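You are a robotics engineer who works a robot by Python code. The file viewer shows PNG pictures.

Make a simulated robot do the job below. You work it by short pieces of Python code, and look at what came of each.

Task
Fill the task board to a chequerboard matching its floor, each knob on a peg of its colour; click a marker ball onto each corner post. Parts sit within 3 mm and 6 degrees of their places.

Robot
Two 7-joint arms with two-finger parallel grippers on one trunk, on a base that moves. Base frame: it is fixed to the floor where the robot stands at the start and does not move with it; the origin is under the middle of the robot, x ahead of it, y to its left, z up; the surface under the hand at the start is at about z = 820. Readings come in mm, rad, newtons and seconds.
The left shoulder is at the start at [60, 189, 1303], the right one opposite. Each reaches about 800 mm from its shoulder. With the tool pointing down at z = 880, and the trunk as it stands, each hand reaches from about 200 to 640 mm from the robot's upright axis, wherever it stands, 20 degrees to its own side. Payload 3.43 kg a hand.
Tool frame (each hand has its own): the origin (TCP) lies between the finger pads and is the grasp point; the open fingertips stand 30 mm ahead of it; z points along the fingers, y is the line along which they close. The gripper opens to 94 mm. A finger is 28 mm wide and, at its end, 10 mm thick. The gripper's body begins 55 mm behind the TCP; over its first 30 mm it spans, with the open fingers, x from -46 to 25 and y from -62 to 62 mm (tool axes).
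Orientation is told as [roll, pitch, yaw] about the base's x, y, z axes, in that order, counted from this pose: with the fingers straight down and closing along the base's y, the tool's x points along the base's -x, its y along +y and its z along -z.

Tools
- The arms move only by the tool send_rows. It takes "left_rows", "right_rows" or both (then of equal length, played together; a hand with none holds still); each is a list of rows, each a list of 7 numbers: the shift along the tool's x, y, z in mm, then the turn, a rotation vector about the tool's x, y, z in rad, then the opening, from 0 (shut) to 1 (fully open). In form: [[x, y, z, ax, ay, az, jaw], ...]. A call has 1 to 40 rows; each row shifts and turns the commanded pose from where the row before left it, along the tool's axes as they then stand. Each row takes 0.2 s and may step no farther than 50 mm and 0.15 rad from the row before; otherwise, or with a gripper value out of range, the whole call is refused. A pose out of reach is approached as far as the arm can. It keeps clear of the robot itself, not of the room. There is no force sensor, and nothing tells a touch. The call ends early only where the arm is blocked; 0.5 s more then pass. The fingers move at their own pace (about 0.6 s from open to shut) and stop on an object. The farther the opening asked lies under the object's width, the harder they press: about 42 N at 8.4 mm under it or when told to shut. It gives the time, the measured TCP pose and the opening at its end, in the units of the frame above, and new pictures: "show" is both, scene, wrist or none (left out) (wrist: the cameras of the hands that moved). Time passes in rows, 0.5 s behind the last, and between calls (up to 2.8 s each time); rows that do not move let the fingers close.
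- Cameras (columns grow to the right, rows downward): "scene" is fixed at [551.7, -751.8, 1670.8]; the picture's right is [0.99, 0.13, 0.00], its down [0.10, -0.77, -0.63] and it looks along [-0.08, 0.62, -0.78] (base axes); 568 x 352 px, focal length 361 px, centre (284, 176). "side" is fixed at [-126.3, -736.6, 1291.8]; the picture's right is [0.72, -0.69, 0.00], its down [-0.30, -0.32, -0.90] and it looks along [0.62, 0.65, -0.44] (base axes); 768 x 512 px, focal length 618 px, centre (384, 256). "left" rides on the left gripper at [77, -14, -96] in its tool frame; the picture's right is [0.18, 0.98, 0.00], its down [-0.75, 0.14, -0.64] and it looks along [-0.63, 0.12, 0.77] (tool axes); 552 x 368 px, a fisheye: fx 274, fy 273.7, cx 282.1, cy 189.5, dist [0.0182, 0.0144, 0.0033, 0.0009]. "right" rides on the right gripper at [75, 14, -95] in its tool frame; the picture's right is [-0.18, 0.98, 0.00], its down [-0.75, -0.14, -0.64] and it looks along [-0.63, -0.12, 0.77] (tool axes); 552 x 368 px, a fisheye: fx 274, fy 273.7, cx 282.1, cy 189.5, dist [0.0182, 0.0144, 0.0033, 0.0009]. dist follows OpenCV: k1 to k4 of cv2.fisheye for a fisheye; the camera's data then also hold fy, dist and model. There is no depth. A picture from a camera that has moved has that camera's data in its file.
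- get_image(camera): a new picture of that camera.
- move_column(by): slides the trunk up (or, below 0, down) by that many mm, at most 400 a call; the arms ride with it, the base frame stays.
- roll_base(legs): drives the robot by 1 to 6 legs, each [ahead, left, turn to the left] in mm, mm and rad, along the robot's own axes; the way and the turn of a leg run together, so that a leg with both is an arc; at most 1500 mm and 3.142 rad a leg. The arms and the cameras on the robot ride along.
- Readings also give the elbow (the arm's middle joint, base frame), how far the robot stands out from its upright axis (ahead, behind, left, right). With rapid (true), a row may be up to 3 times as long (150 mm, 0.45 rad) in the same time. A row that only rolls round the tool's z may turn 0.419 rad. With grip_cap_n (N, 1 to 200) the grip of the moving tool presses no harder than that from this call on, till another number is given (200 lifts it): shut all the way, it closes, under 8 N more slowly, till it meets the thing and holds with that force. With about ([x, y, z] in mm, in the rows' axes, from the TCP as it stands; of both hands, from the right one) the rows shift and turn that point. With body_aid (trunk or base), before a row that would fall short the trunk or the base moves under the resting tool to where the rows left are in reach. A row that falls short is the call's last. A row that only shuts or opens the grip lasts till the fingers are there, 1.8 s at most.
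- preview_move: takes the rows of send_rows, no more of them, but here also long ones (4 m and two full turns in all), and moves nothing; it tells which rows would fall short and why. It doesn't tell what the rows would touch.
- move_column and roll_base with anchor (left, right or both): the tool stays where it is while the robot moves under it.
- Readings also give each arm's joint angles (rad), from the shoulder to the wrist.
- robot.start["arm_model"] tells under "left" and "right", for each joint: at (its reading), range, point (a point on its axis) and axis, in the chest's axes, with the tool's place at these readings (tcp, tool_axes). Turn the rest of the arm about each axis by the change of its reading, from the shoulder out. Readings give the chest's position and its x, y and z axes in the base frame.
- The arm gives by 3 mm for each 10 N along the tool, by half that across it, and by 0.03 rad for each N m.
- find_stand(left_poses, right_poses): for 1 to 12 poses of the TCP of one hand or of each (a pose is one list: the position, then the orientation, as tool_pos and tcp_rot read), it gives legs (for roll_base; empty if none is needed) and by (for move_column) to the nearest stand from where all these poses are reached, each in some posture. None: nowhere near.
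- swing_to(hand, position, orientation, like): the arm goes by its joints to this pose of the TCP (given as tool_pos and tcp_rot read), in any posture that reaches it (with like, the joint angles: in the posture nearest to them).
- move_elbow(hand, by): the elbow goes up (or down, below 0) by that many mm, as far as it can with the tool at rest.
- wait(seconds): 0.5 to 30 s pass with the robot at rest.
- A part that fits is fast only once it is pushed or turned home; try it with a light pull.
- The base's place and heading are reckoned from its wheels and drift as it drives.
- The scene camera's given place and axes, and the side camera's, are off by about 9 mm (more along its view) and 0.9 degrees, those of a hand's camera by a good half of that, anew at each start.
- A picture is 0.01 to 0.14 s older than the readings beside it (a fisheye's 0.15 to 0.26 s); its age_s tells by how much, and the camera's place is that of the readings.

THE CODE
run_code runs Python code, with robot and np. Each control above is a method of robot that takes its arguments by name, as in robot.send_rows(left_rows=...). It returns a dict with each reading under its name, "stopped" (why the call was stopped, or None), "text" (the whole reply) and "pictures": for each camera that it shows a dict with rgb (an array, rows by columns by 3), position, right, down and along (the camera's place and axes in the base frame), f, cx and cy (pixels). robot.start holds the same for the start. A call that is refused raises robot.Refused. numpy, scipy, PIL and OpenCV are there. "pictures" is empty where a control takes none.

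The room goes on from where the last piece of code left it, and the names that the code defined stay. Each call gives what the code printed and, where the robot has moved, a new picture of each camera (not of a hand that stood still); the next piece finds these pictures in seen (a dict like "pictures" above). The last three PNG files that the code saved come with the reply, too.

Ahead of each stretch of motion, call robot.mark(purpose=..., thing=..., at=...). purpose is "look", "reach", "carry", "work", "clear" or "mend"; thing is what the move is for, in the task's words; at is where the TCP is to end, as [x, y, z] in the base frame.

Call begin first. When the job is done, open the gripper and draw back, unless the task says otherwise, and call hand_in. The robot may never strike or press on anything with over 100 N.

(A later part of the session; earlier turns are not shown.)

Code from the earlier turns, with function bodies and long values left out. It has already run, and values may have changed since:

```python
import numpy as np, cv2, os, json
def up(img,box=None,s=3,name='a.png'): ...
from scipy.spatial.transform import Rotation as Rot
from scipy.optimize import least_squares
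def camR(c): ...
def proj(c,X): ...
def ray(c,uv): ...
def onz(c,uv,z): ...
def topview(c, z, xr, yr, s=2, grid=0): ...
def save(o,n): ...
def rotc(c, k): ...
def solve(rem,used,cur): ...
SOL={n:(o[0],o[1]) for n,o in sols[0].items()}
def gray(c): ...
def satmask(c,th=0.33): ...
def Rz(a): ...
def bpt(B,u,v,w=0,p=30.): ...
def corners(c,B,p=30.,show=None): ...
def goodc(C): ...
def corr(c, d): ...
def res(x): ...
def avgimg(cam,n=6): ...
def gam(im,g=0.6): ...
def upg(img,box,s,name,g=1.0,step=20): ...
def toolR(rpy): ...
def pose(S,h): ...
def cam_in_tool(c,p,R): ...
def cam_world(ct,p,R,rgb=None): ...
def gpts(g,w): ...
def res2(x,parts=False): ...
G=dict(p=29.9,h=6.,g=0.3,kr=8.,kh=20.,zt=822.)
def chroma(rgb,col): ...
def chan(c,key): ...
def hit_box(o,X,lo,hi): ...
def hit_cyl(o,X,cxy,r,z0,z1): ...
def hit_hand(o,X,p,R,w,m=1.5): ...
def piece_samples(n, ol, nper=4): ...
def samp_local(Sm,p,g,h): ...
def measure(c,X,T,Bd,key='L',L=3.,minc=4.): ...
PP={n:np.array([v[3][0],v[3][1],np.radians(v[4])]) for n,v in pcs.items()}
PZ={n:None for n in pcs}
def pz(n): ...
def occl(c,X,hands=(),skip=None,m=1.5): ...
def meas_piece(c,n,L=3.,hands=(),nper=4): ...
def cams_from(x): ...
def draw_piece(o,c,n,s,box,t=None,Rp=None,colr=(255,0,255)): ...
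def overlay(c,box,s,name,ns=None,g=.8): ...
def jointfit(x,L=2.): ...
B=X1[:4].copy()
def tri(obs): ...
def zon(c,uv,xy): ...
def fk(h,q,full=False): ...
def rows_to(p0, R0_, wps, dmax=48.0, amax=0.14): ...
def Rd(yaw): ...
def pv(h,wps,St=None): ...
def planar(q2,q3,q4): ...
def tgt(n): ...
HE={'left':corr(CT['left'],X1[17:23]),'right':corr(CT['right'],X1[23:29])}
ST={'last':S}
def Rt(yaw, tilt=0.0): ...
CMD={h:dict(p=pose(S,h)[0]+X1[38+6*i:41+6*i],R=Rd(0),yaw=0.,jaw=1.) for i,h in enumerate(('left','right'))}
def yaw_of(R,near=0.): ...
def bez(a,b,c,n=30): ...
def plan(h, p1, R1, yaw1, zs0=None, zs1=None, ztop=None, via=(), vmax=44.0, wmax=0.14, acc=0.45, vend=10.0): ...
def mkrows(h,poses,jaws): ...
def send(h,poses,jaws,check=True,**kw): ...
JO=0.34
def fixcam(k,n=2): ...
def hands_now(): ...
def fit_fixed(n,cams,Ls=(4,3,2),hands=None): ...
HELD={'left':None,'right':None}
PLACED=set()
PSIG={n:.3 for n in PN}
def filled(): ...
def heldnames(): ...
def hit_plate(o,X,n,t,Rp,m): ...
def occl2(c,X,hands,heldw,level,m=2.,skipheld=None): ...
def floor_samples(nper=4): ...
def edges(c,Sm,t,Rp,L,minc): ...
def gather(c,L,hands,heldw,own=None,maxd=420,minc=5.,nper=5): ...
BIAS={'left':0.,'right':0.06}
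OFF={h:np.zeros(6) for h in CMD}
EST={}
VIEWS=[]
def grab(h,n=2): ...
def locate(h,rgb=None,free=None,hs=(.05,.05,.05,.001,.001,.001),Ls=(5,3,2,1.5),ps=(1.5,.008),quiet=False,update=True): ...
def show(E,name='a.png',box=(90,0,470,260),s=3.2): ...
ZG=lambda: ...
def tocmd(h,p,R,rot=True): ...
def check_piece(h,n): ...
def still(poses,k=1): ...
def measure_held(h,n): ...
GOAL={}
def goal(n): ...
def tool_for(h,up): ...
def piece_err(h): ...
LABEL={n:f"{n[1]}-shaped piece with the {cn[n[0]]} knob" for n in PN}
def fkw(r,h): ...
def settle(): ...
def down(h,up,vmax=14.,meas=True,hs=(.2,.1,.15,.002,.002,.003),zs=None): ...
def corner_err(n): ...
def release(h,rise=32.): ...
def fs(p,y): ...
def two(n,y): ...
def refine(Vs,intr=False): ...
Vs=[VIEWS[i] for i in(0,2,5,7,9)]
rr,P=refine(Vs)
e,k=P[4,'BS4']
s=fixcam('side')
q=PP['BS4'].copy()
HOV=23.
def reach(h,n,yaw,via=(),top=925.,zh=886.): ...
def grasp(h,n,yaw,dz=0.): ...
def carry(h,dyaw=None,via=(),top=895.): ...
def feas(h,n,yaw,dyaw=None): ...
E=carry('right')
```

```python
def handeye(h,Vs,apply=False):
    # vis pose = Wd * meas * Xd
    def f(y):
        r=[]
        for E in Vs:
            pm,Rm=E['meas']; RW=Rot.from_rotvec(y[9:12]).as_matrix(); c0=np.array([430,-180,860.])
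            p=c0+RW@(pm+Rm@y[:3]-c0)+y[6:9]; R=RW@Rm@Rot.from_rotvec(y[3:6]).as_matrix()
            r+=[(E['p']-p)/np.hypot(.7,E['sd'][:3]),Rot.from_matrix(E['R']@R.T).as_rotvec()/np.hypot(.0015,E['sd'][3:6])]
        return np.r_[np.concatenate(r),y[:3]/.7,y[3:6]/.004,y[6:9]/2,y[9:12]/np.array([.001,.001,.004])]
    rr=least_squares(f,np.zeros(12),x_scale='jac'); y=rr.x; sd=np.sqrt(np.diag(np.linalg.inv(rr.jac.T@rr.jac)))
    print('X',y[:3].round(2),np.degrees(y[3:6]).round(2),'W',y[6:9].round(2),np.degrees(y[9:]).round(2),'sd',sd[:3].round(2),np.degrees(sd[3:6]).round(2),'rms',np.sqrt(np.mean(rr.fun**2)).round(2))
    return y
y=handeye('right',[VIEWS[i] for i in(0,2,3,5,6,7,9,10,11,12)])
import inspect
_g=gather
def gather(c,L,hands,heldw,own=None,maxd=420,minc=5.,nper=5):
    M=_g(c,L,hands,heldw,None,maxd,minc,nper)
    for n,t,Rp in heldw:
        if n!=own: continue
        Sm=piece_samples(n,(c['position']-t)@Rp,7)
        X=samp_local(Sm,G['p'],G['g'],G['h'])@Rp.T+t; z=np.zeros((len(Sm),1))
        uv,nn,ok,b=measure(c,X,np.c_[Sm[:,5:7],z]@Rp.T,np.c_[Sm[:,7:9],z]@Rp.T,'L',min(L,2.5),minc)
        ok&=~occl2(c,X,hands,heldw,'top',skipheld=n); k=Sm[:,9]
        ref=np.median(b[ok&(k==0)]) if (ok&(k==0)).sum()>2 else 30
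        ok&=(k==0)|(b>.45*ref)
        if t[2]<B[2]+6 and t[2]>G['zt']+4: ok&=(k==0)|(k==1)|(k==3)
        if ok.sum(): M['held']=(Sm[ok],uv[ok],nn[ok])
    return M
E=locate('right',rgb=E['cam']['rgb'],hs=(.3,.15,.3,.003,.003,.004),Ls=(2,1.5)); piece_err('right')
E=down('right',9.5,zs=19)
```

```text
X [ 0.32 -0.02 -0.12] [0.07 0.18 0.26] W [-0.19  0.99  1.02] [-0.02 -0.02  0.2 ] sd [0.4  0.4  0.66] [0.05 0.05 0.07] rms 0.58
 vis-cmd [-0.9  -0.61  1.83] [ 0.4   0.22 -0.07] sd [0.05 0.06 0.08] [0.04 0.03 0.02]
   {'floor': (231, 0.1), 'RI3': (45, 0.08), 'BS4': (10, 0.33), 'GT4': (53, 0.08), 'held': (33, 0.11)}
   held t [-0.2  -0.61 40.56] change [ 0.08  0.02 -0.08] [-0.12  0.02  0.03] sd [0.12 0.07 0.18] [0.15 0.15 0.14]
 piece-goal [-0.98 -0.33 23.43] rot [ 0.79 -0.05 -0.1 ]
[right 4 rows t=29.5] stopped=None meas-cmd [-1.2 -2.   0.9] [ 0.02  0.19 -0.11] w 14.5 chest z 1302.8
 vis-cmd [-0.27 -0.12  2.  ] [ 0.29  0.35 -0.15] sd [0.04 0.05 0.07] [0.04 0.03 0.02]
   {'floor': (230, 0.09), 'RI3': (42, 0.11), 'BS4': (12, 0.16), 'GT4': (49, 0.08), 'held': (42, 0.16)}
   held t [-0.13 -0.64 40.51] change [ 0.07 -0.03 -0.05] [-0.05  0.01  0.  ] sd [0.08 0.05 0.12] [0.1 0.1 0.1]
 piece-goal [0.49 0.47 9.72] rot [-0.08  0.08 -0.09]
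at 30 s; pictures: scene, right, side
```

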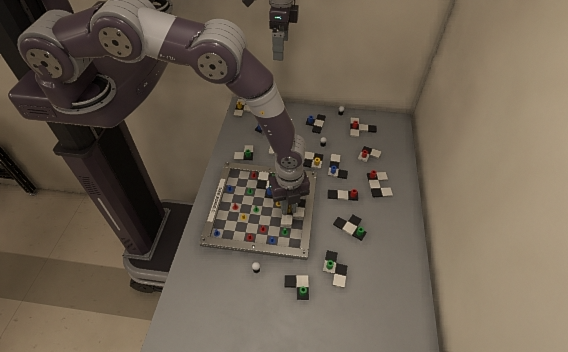

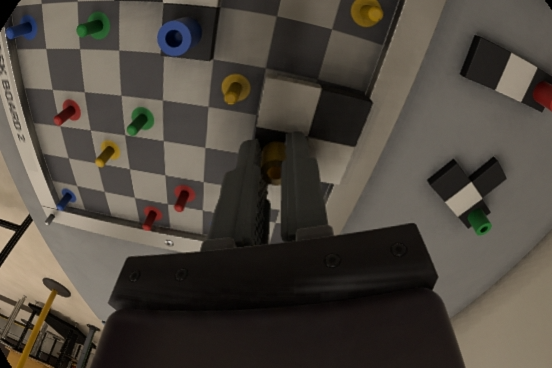

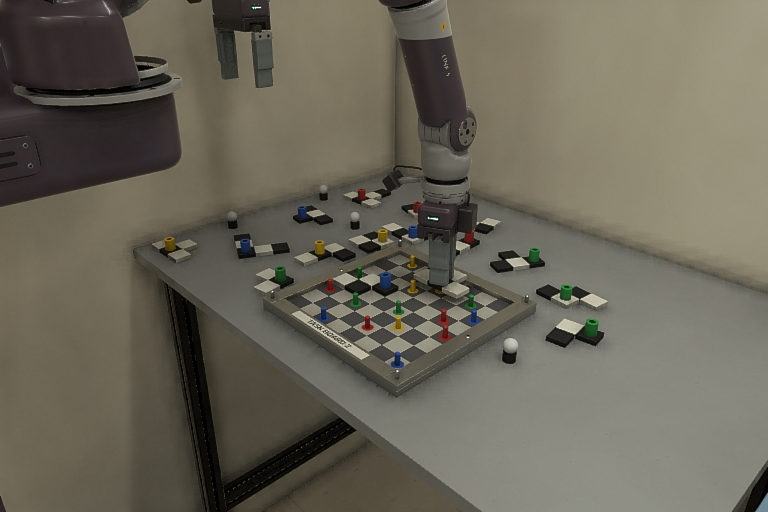

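```python
def seated(h,tol=.7):
    d,a=piece_err(h); n=HELD[h]['n']
    return abs(d[2])<.8 and np.abs(d[:2]).max()<tol and abs(a[2])<.5 and np.abs(a[:2]).max()<.8
E=down('right',0.,zs=8.5); show(E,'a.png')
if seated('right'):
    E=release('right'); show(E,'b.png')
```

```text
[right 3 rows t=30.9] stopped=None meas-cmd [-0.7 -1.2  0.8] [ 0.17  0.18 -0.26] w 14.5 chest z 1303.1
 vis-cmd [ 0.13 -0.12  2.18] [ 0.38  0.28 -0.24] sd [0.04 0.05 0.07] [0.04 0.03 0.02]
   {'floor': (215, 0.09), 'RI3': (40, 0.1), 'BS4': (12, 0.2), 'GT4': (47, 0.08), 'held': (39, 0.19)}
   held t [-0.07 -0.73 40.61] change [ 0.07 -0.09  0.09] [0.03 0.02 0.15] sd [0.08 0.05 0.12] [0.11 0.11 0.1 ]
 piece-goal [0.33 0.08 0.08] rot [ 0.09 -0.03 -0.24]
 piece-goal [0.33 0.08 0.08] rot [ 0.09 -0.03 -0.24]
[right 5 rows t=33.1] stopped=None meas-cmd [ 0.3 -1.4  0.8] [ 0.17  0.18 -0.26] w 31.9 chest z 1302.2
 vis-cmd [-0.9   0.18  1.16] [ 0.38  0.32 -0.25] sd [0.06 0.07 0.08] [0.05 0.03 0.02]
   {'floor': (230, 0.09), 'RI3': (45, 0.08), 'BS4': (10, 0.33), 'YP5': (48, 0.2), 'GT4': (56, 0.08)}
   moved YP5 [0.11 0.04] 0.37
 placed YP5 (array([0.44, 0.12]), 0.13)
at 34 s; pictures: scene, right, side, a.png, b.png
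```

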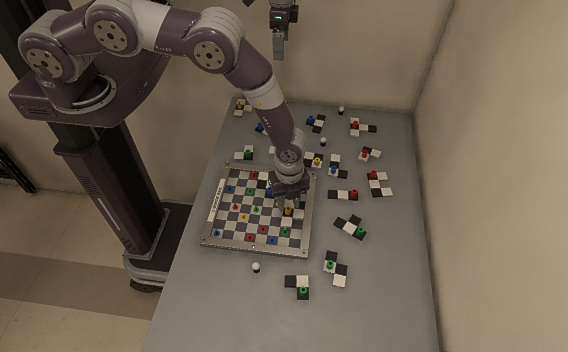

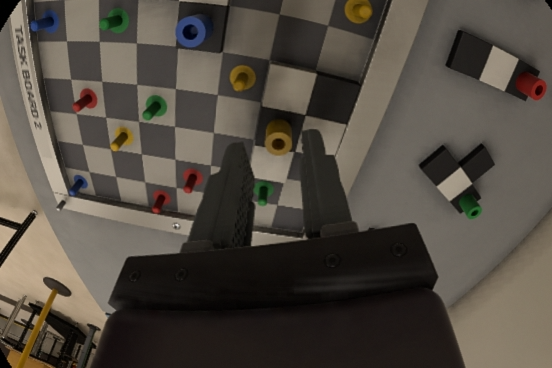

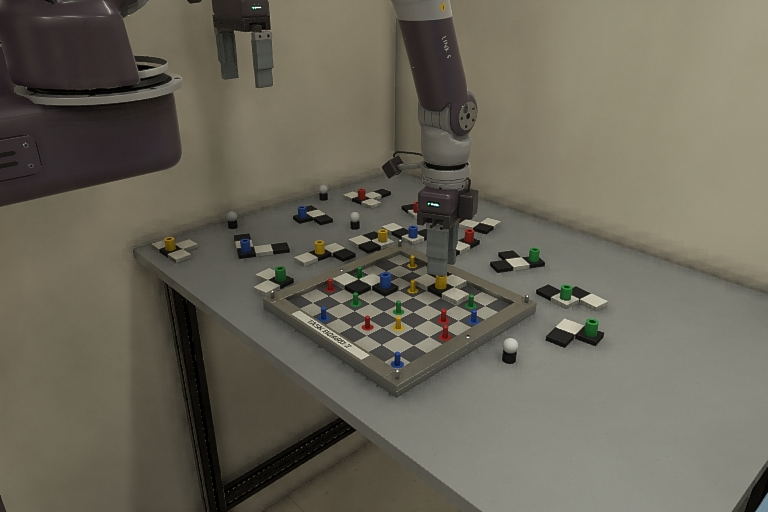

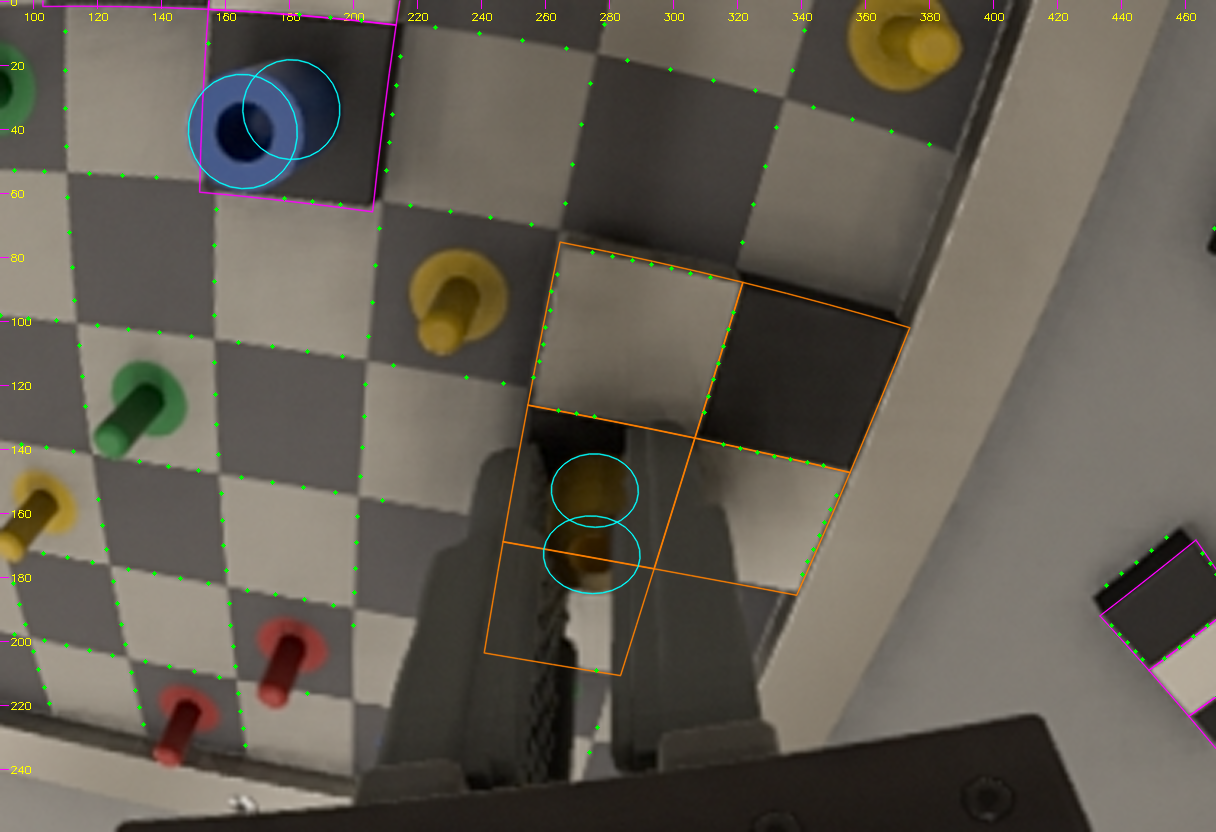

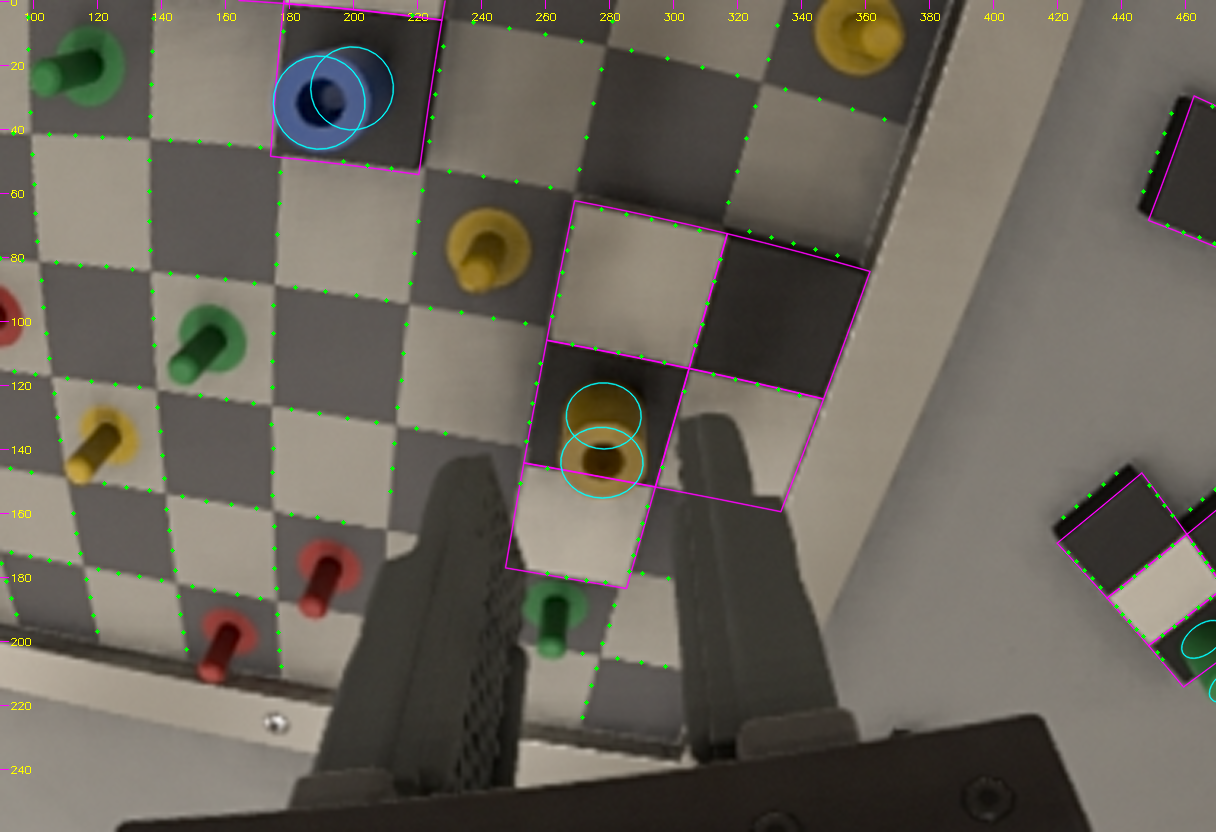

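```python
def apply_he(h,t,rv):
    Rx=Rot.from_rotvec(rv).as_matrix(); t=np.array(t,float)
    E=EST.get(h)
    HE[h]=cam_world(HE[h],t,Rx)
    if E is not None:
        R=E['R']@Rx.T; p=E['p']-R@t
        OFF[h]=np.r_[p-E['cmd'][0],Rot.from_matrix(R@E['cmd'][1].T).as_rotvec()]
apply_he('right',[.25,.45,0],np.radians([.07,.18,.26])); print(OFF['right'][:3],np.degrees(OFF['right'][3:]))
def sh(ps,dx,dy): return [[p[0]-dx,p[1]-dy]+p[2:] for p in ps]
for dx,dy in((185,0),(170,0)):
    print(dx,dy)
    for h,n,y in(('left','RT5',-20),('left','RL3',-50),('right','GT4',60),('right','RI3',45),('right','RU5',50)):
        for i,p in enumerate(sh(two(n,y),dx,dy)):
            print('  ',n,i,robot.find_stand(**{h+'_poses':[p]})['text'].replace('\n',' '))
print(pv('right',[((384-185,-74,868),Rd(-50),.3)],ST['last'])['text'])
print(pv('right',[((355-185,-193,868),Rd(0),.3)],ST['last'])['text'])
print(pv('right',[((742-185,-20,858),Rd(50),.3)],ST['last'])['text'])
print(pv('left',[((600,0,1000),Rd(0),.3),((414-185,-100,900),Rd(40),.3),((414-185,-283,868),Rd(69),.3)],ST['last'])['text'])
```

```text
[-1.216 -0.224  1.167] [0.238 0.185 0.013]
185 0
   RT5 0 legs: [] by: -100.0
   RT5 1 legs: [[0.0, -75.0, 0.0]] by: -100.0
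   RL3 0 legs: [[75.0, -75.0, 0.0]] by: 0.0
   RL3 1 legs: [[-75.0, -75.0, 0.0]] by: 0.0
   GT4 0 legs: [[75.0, 0.0, 0.0]] by: 0.0
   GT4 1 legs: [] by: 0.0
   RI3 0 legs: [] by: -100.0
   RI3 1 legs: [] by: 0.0
   RU5 0 legs: [[75.0, 0.0, 0.0]] by: -100.0
   RU5 1 legs: [] by: 0.0
170 0
   RT5 0 legs: [] by: -100.0
   RT5 1 legs: [[0.0, -75.0, 0.0]] by: -100.0
   RL3 0 legs: [[75.0, 0.0, 0.0]] by: -100.0
   RL3 1 legs: [[0.0, 0.0, -0.262]] by: 0.0
   GT4 0 legs: [[75.0, 0.0, 0.0]] by: 0.0
   GT4 1 legs: [] by: 0.0
   RI3 0 legs: [[75.0, 0.0, 0.0]] by: 0.0
   RI3 1 legs: [] by: 0.0
   RU5 0 legs: [[150.0, 0.0, 0.0]] by: 0.0
   RU5 1 legs: [] by: 0.0
every row is in reach
right hand would fall short: row 1 (row 1: the arm would meet the robot's body; short by 13.0 mm and 0.052 rad; the last pose is in reach with the trunk moved by 50.0 mm; with body_aid the robot looks for a place from which the rows are in reach)
every row is in reach
left hand would fall short: row 1, 3 (row 1: joint 6 at its end (1 is at the shoulder); short by 13.0 mm and 0.0 rad; no clear posture reaches the last pose from here; it does with the base -71.0 mm ahead and -71.0 to the left; it does with the tool turned by [-0.105, 0.244, 0.0] rad about the base axes; with body_aid the robot looks for a place from which the rows are in reach)
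at 34 s; pictures: scene, side
```

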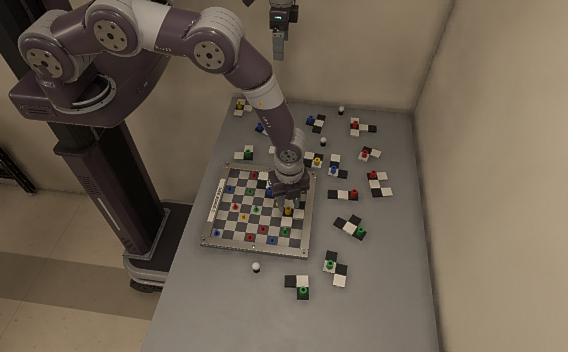

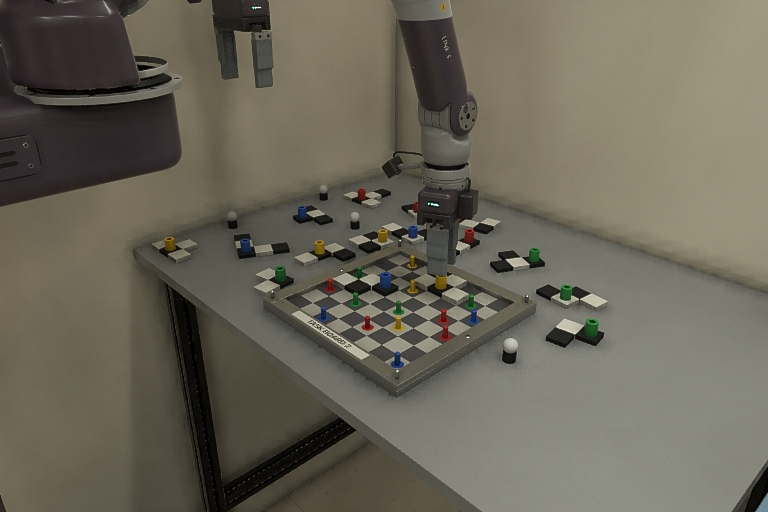

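```python
def pvp(h,pts):
    c=CMD[h]; wp=[]; y=c['yaw']; p=c['p']
    for p1,y1 in pts:
        p1=np.array(p1,float); k=int(max(1,np.ceil(abs(y1-y)/45),np.ceil(np.linalg.norm(p1-p)/150)))
        wp+=[(p+(p1-p)*(i+1)/k,Rd(y+(y1-y)*(i+1)/k)) for i in range(k)]; p,y=p1,y1
    return len(wp),robot.preview_move(**{h+'_rows':mkrows(h,wp,JO)})['text']
for dx in(183,190,198):
    d=np.array([dx,0])
    for n,y in(('GT4',60),('RI3',45),('RU5',50)):
        t,dy=tgt(n)
        print(dx,n,pvp('right',[((*(PP[n][:2]-d),900),y),((*(PP[n][:2]-d),858),y),((*(PP[n][:2]-d),930),y),((*(t[:2]-d),935),y+dy),((*(t[:2]-d),868),y+dy)]))
    n='RL3'; print(dx,n,pvp('right',[((*(PP[n][:2]-d),900),-55),((*(PP[n][:2]-d),858),-55)]))
```

```text
183 GT4 (10, 'every row is in reach')
183 RI3 (9, 'every row is in reach')
183 RU5 (9, 'every row is in reach')
183 RL3 (3, 'every row is in reach')
190 GT4 (10, 'every row is in reach')
190 RI3 (9, 'every row is in reach')
190 RU5 (9, "right hand would fall short: row 8, 9 (row 8: the arm would meet the robot's body; short by 5.0 mm and 0.017 rad; another posture of the arm reaches the last pose; with body_aid the robot looks for a place from which the rows are in reach)")
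190 RL3 (3, 'every row is in reach')
198 GT4 (10, 'every row is in reach')
198 RI3 (9, 'every row is in reach')
198 RU5 (9, "right hand would fall short: row 8, 9 (row 8: the arm would meet the robot's body; short by 12.0 mm and 0.07 rad; another posture of the arm reaches the last pose; with body_aid the robot looks for a place from which the rows are in reach)")
198 RL3 (3, 'every row is in reach')
at 34 s; pictures: scene, side
```

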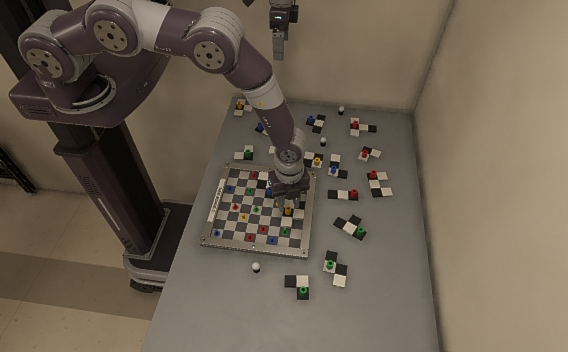

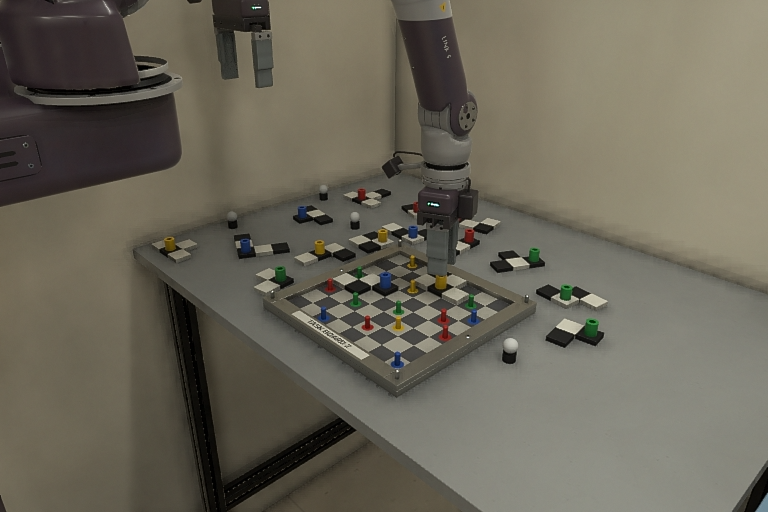

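```python
for d in([170,0],[176,0],[176,15],[183,15],[183,-12],[190,-12]):
    d=np.array(d); o=[]
    n,y='RU5',50; t,dy=tgt(n)
    o.append(pvp('right',[((*(PP[n][:2]-d),900),y),((*(PP[n][:2]-d),858),y)])[1][:75])
    o.append(pvp('right',[((*(t[:2]-d+[100,0]),935),y+dy),((*(t[:2]-d),912),y+dy),((*(t[:2]-d),868),y+dy)])[1][:110])
    n='RL3'; o.append(pvp('right',[((*(PP[n][:2]-d),900),-55),((*(PP[n][:2]-d),858),-55)])[1][:110])
    print(d,o)
```

```text
[170   0] ['every row is in reach', 'every row is in reach', 'every row is in reach']
[176   0] ['every row is in reach', 'every row is in reach', 'every row is in reach']
[176  15] ['every row is in reach', 'every row is in reach', 'every row is in reach']
[183  15] ['every row is in reach', 'every row is in reach', 'every row is in reach']
[183 -12] ['every row is in reach', 'every row is in reach', 'every row is in reach']
[190 -12] ['every row is in reach', "right hand would fall short: row 3 (row 3: the arm would meet the robot's body; short by 4.0 mm and 0.0 rad; a", 'every row is in reach']
at 34 s; pictures: scene, side
```

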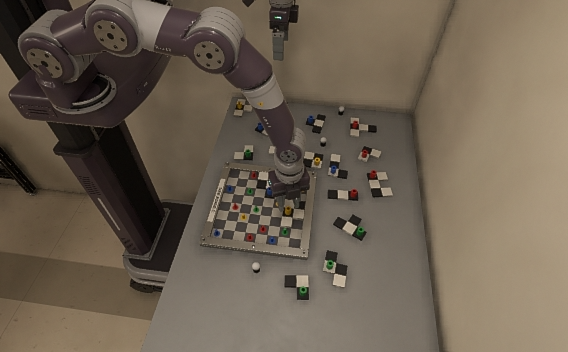

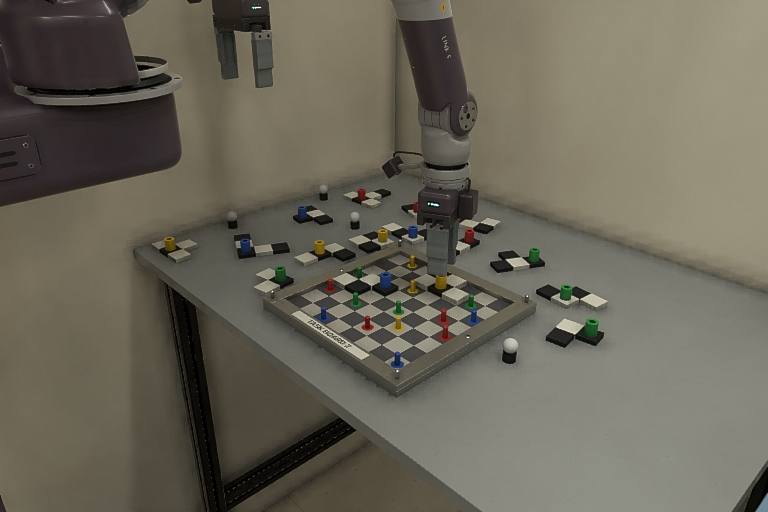

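```python
def move_cmd(c0,a,d):
    Rr=Rz(a)
    for h in CMD:
        c=CMD[h]; c['p']=np.r_[c0,0]+Rr@(c['p']-np.r_[c0,0])+np.r_[d,0]; c['R']=Rr@c['R']; c['yaw']+=np.degrees(a)
def roll(leg):
    a=np.array(ST['last']['robot x, y, heading'])
    r=robot.roll_base(legs=[leg]); ST['last']=r; print(r['stopped'],r['time_s'],r['robot x, y, heading'],r['chest position'])
    b=np.array(r['robot x, y, heading']); move_cmd(a[:2],b[2]-a[2],b[:2]-a[:2]); settle()
    for h in CMD: print(h,'meas-cmd',(pose(ST['last'],h)[0]-CMD[h]['p']).round(1))
def reanchor(h,**kw):
    o=OFF[h].copy(); E=locate(h,ps=(6,.02),Ls=(12,8,5,3,2,1.5),**kw); d=OFF[h]-o
    move_cmd(CMD[h]['p'][:2].copy(),d[5],d[:2]); OFF[h][[0,1,5]]=o[[0,1,5]]; print(' drift',d[:3].round(1),np.degrees(d[5]).round(2)); return E
robot.mark(purpose='reach',thing=LABEL['GT4'],at=[float(PP['GT4'][0]),float(PP['GT4'][1]),860.])
roll([176.,0.,0.])
E=reanchor('right'); show(E,box=(0,0,552,368),s=2.4);
```

```text
None 35.9 [178.1, -1.7, 0.004] [179.7, -0.3, 1302.1]
left meas-cmd [ 2.1 -3.6 -0.6]
right meas-cmd [ 0.6 -4.4 -0.8]
 vis-cmd [-1.47 -2.97  0.98] [ 0.24  0.21 -0.09] sd [0.15 0.17 0.19] [0.05 0.05 0.04]
   {'floor': (93, 0.05), 'RU5': (17, 0.07), 'RI3': (16, 0.09), 'YP5': (60, 0.14), 'GT4': (42, 0.1), 'GL3b': (15, 0.1)}
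 drift [-0.3 -2.7 -0.2] -0.1
at 36 s; pictures: scene, right, left, side, a.png
```

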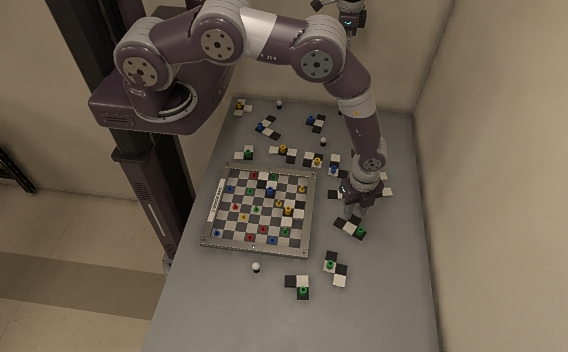

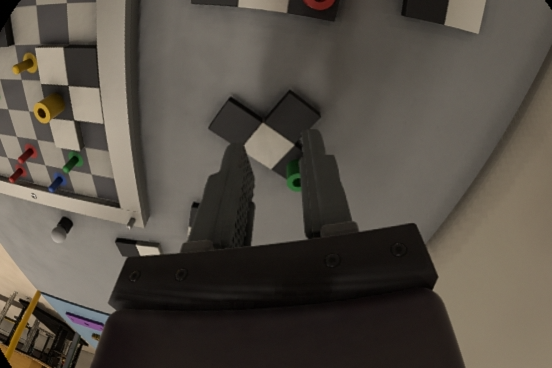

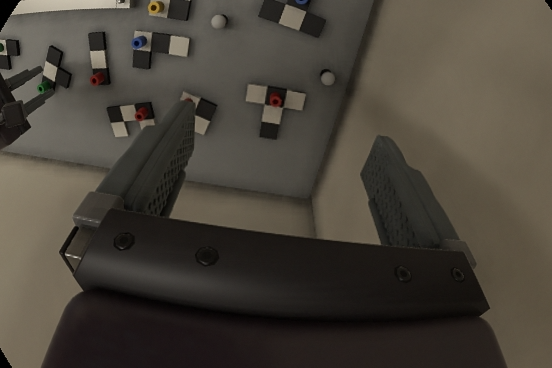

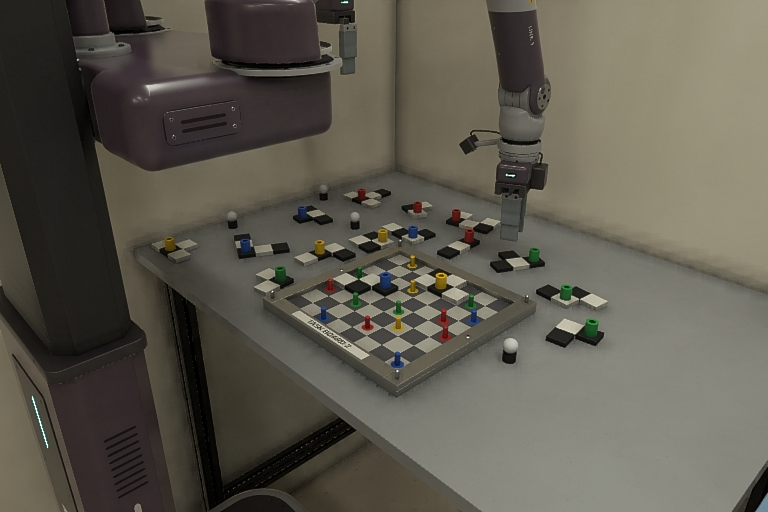

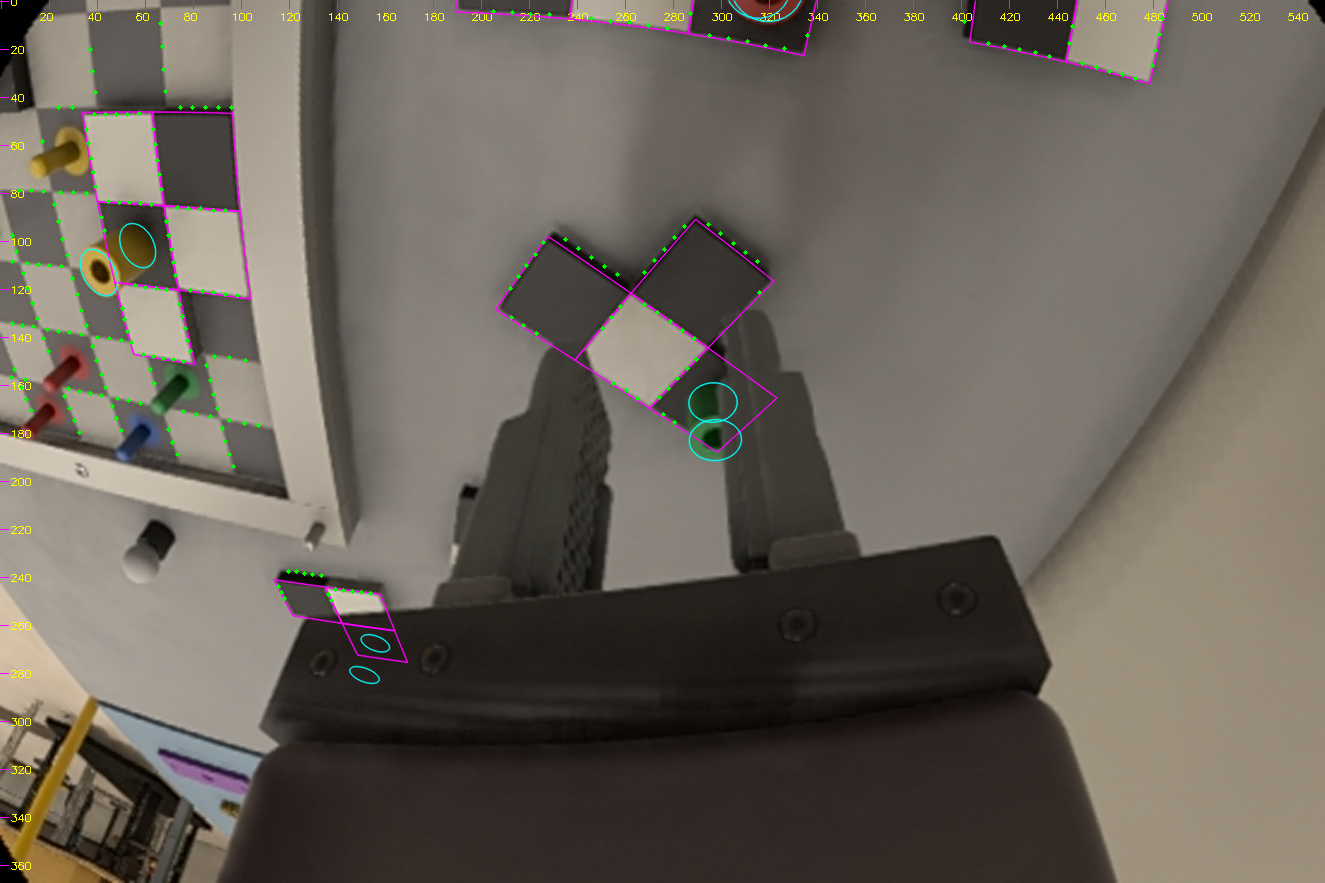

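```python
def grasp(h,n,yaw,dz=0.,zs=None,ztop=None):
    p,R=tocmd(h,np.r_[PP[n][:2],ZG()+dz],Rt(yaw))
    ps=plan(h,p,R,yaw,zs1=p[2]+8 if zs is None else zs,ztop=ztop,vmax=25); k=len(ps)
    send(h,still(ps,1),[CMD[h]['jaw']]*k+[0.]); settle()
    w=ST['last'][h+'_grip_width']
    E=measure_held(h,n)
    if not 13<w<18.5: show(E); raise RuntimeError('grip width %.1f'%w)
    return E
assert feas('right','GT4',-67,207)
E=grasp('right','GT4',-67,zs=881,ztop=898); show(E,'a.png')
E=carry('right',207); show(E,'b.png');
```

```text
GT4 -67 every row is in reach
[right 7 rows t=38.4] stopped=None meas-cmd [-0.5 -1.4 -1.2] [ 0.34  0.13 -0.02] w 15.4 chest z 1302.1
 vis-cmd [-0.89  0.38  0.59] [ 0.22  0.21 -0.02] sd [0.42 0.45 0.25] [0.11 0.11 0.15]
   {'floor': (23, 0.06), 'YP5': (16, 0.06), 'GT4': (44, 0.08), 'GS4': (25, 0.09), 'GL3b': (10, 0.06)}
   moved GT4 [ 0.67 -0.21] 0.3
 held [-0.88  0.01 39.6 ] tilt [-0.02 -0.01]
[right 30 rows t=45.4] stopped=None meas-cmd [ 0.5 -0.4  2.5] [ 0.42 -0.07 -0.14] w 15.4 chest z 1304.0
 vis-cmd [ 0.48 -0.55  2.93] [0.26 0.13 0.01] sd [0.07 0.05 0.06] [0.03 0.04 0.02]
   {'floor': (186, 0.07), 'BL4': (47, 0.06), 'BT4': (53, 0.06), 'BS4': (38, 0.21), 'YO4': (52, 0.05), 'YL4': (36, 0.07), 'held': (44, 0.08)}
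   held t [-0.85  0.11 39.82] change [0.03 0.11 0.22] [ 0.02 -0.03 -0.04] sd [0.07 0.09 0.17] [0.15 0.15 0.09]
 piece-goal [ 1.39 -1.   25.13] rot [ 0.08 -0.08  0.07]
at 46 s; pictures: scene, right, side, a.png, b.png
```

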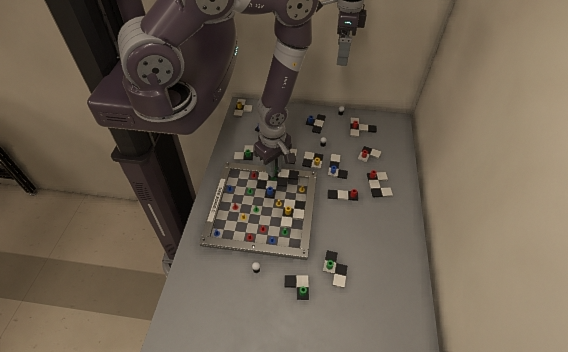

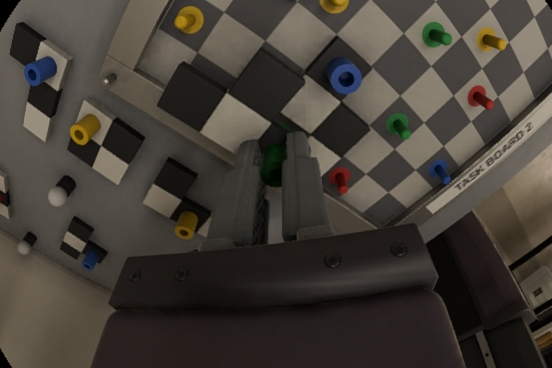

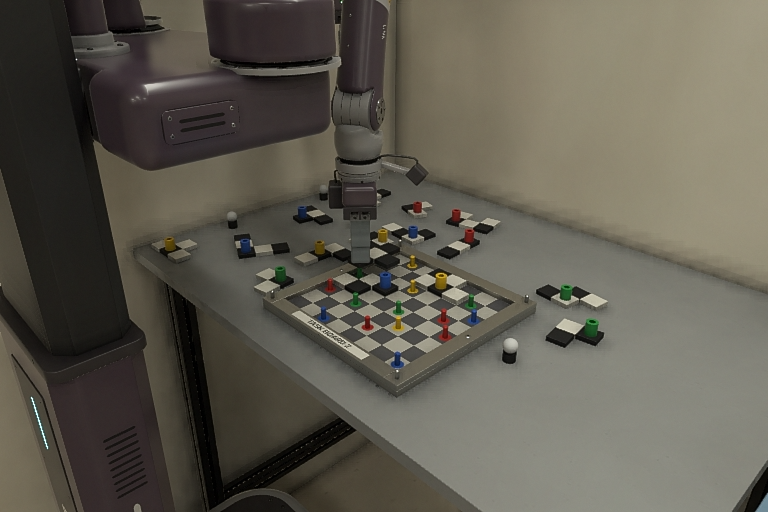

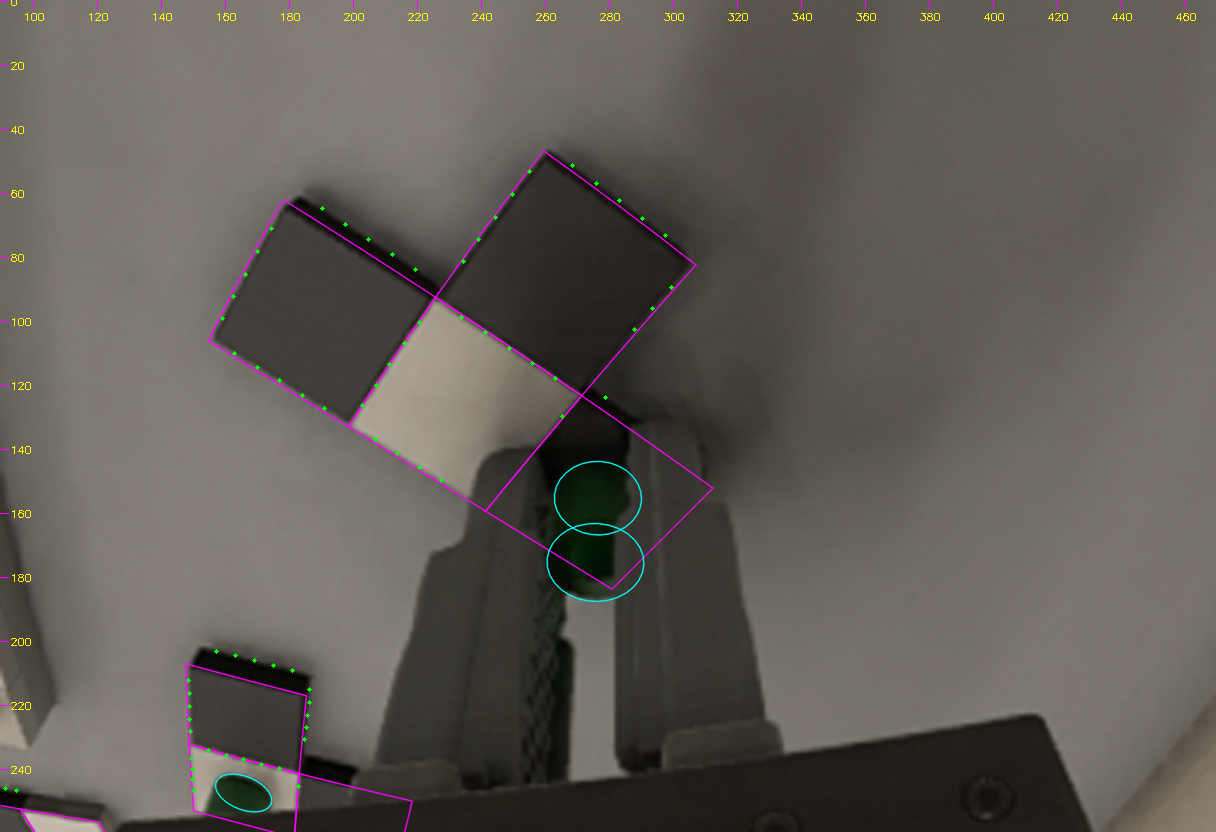

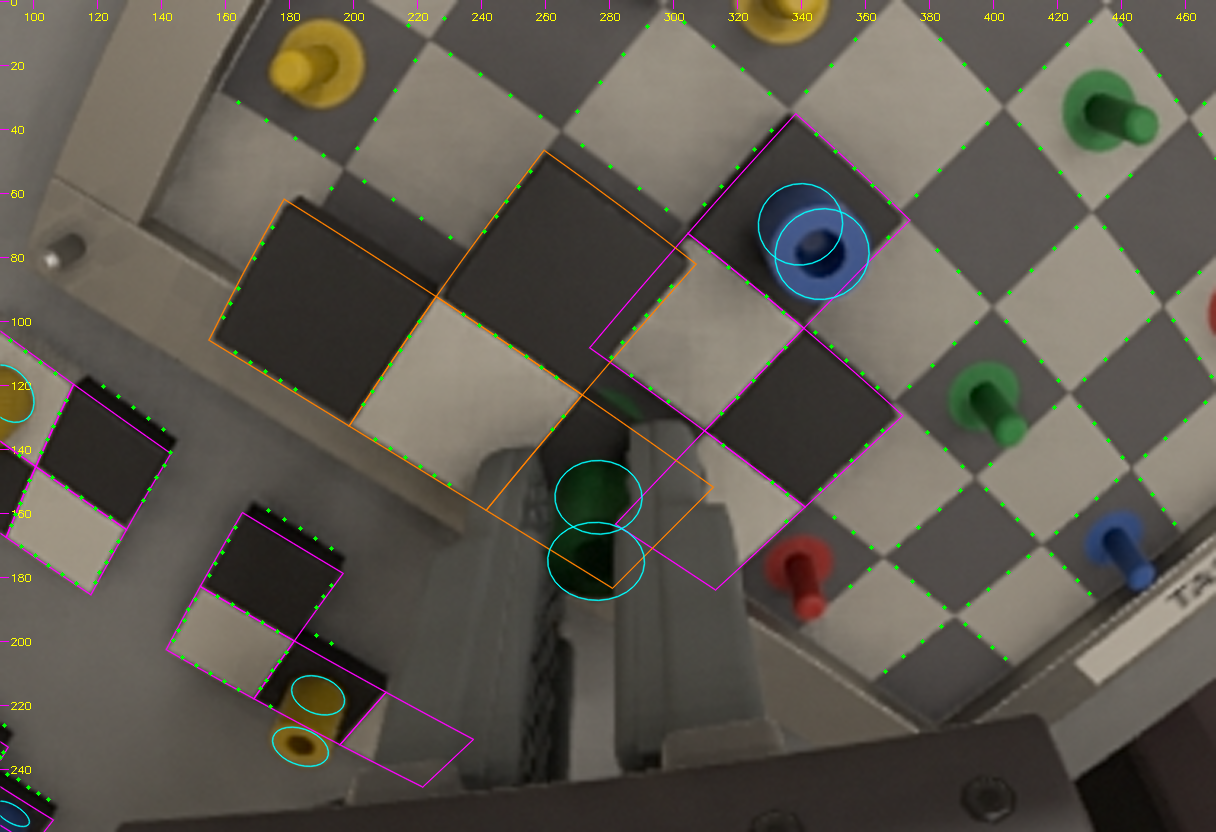

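```python
def insert(h):
    E=down(h,10.3,zs=19.5); d,a=piece_err(h)
    if d[2]>13 or np.abs(d[:2]).max()>1.1 or abs(a[2])>.8: show(E); raise RuntimeError('check at peg')
    E=down(h,0.,zs=8.8); show(E,'a.png')
    if not seated(h): raise RuntimeError('not seated')
    E=release(h); show(E,'b.png'); return E
E=insert('right')
```

```text
[right 4 rows t=46.8] stopped=None meas-cmd [-0.3 -2.1  1.8] [ 0.58 -0.06 -0.18] w 15.4 chest z 1304.0
 vis-cmd [ 0.34 -1.25  3.03] [0.44 0.02 0.06] sd [0.06 0.04 0.05] [0.03 0.04 0.02]
   {'floor': (177, 0.09), 'BL4': (43, 0.05), 'BT4': (50, 0.07), 'BS4': (34, 0.31), 'YO4': (51, 0.07), 'YL4': (38, 0.08), 'held': (34, 0.07)}
   held t [-0.88  0.13 39.86] change [-0.03  0.02  0.04] [ 0.01  0.   -0.02] sd [0.07 0.07 0.12] [0.11 0.11 0.09]
 piece-goal [-0.1  -0.58 10.36] rot [ 0.18 -0.11  0.07]
 piece-goal [-0.1  -0.58 10.36] rot [ 0.18 -0.11  0.07]
[right 3 rows t=48.3] stopped=None meas-cmd [-0.  -1.4  2.7] [ 0.1  -0.05 -0.12] w 15.4 chest z 1304.0
 vis-cmd [-0.25 -0.96  3.26] [ 0.11 -0.04  0.14] sd [0.05 0.04 0.05] [0.03 0.04 0.02]
   {'floor': (161, 0.09), 'BL4': (35, 0.05), 'BT4': (49, 0.07), 'BS4': (33, 0.25), 'YO4': (51, 0.08), 'YL4': (37, 0.08), 'held': (22, 0.14)}
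   held t [-0.91  0.18 39.96] change [-0.03  0.04  0.11] [-0.04  0.    0.04] sd [0.08 0.07 0.13] [0.11 0.11 0.14]
 piece-goal [-0.61  0.05  0.12] rot [-0.36 -0.04  0.04]
 piece-goal [-0.61  0.05  0.12] rot [-0.36 -0.04  0.04]
[right 5 rows t=50.4] stopped=None meas-cmd [-1.6 -0.5  1.8] [ 0.1  -0.05 -0.  ] w 31.8 chest z 1304.0
 vis-cmd [-0.79 -1.33  2.33] [0.1  0.04 0.14] sd [0.08 0.05 0.06] [0.03 0.04 0.02]
   {'floor': (179, 0.07), 'BL4': (50, 0.05), 'BT4': (52, 0.04), 'BS4': (41, 0.2), 'YO4': (52, 0.05), 'YL4': (34, 0.06), 'GL3a': (6, 0.04), 'GT4': (31, 0.12)}
   moved GT4 [ 0.1  -0.16] -0.24
 placed GT4 (array([-0.5 , -0.11]), -0.21)
at 51 s; pictures: scene, right, side, a.png, b.png
```

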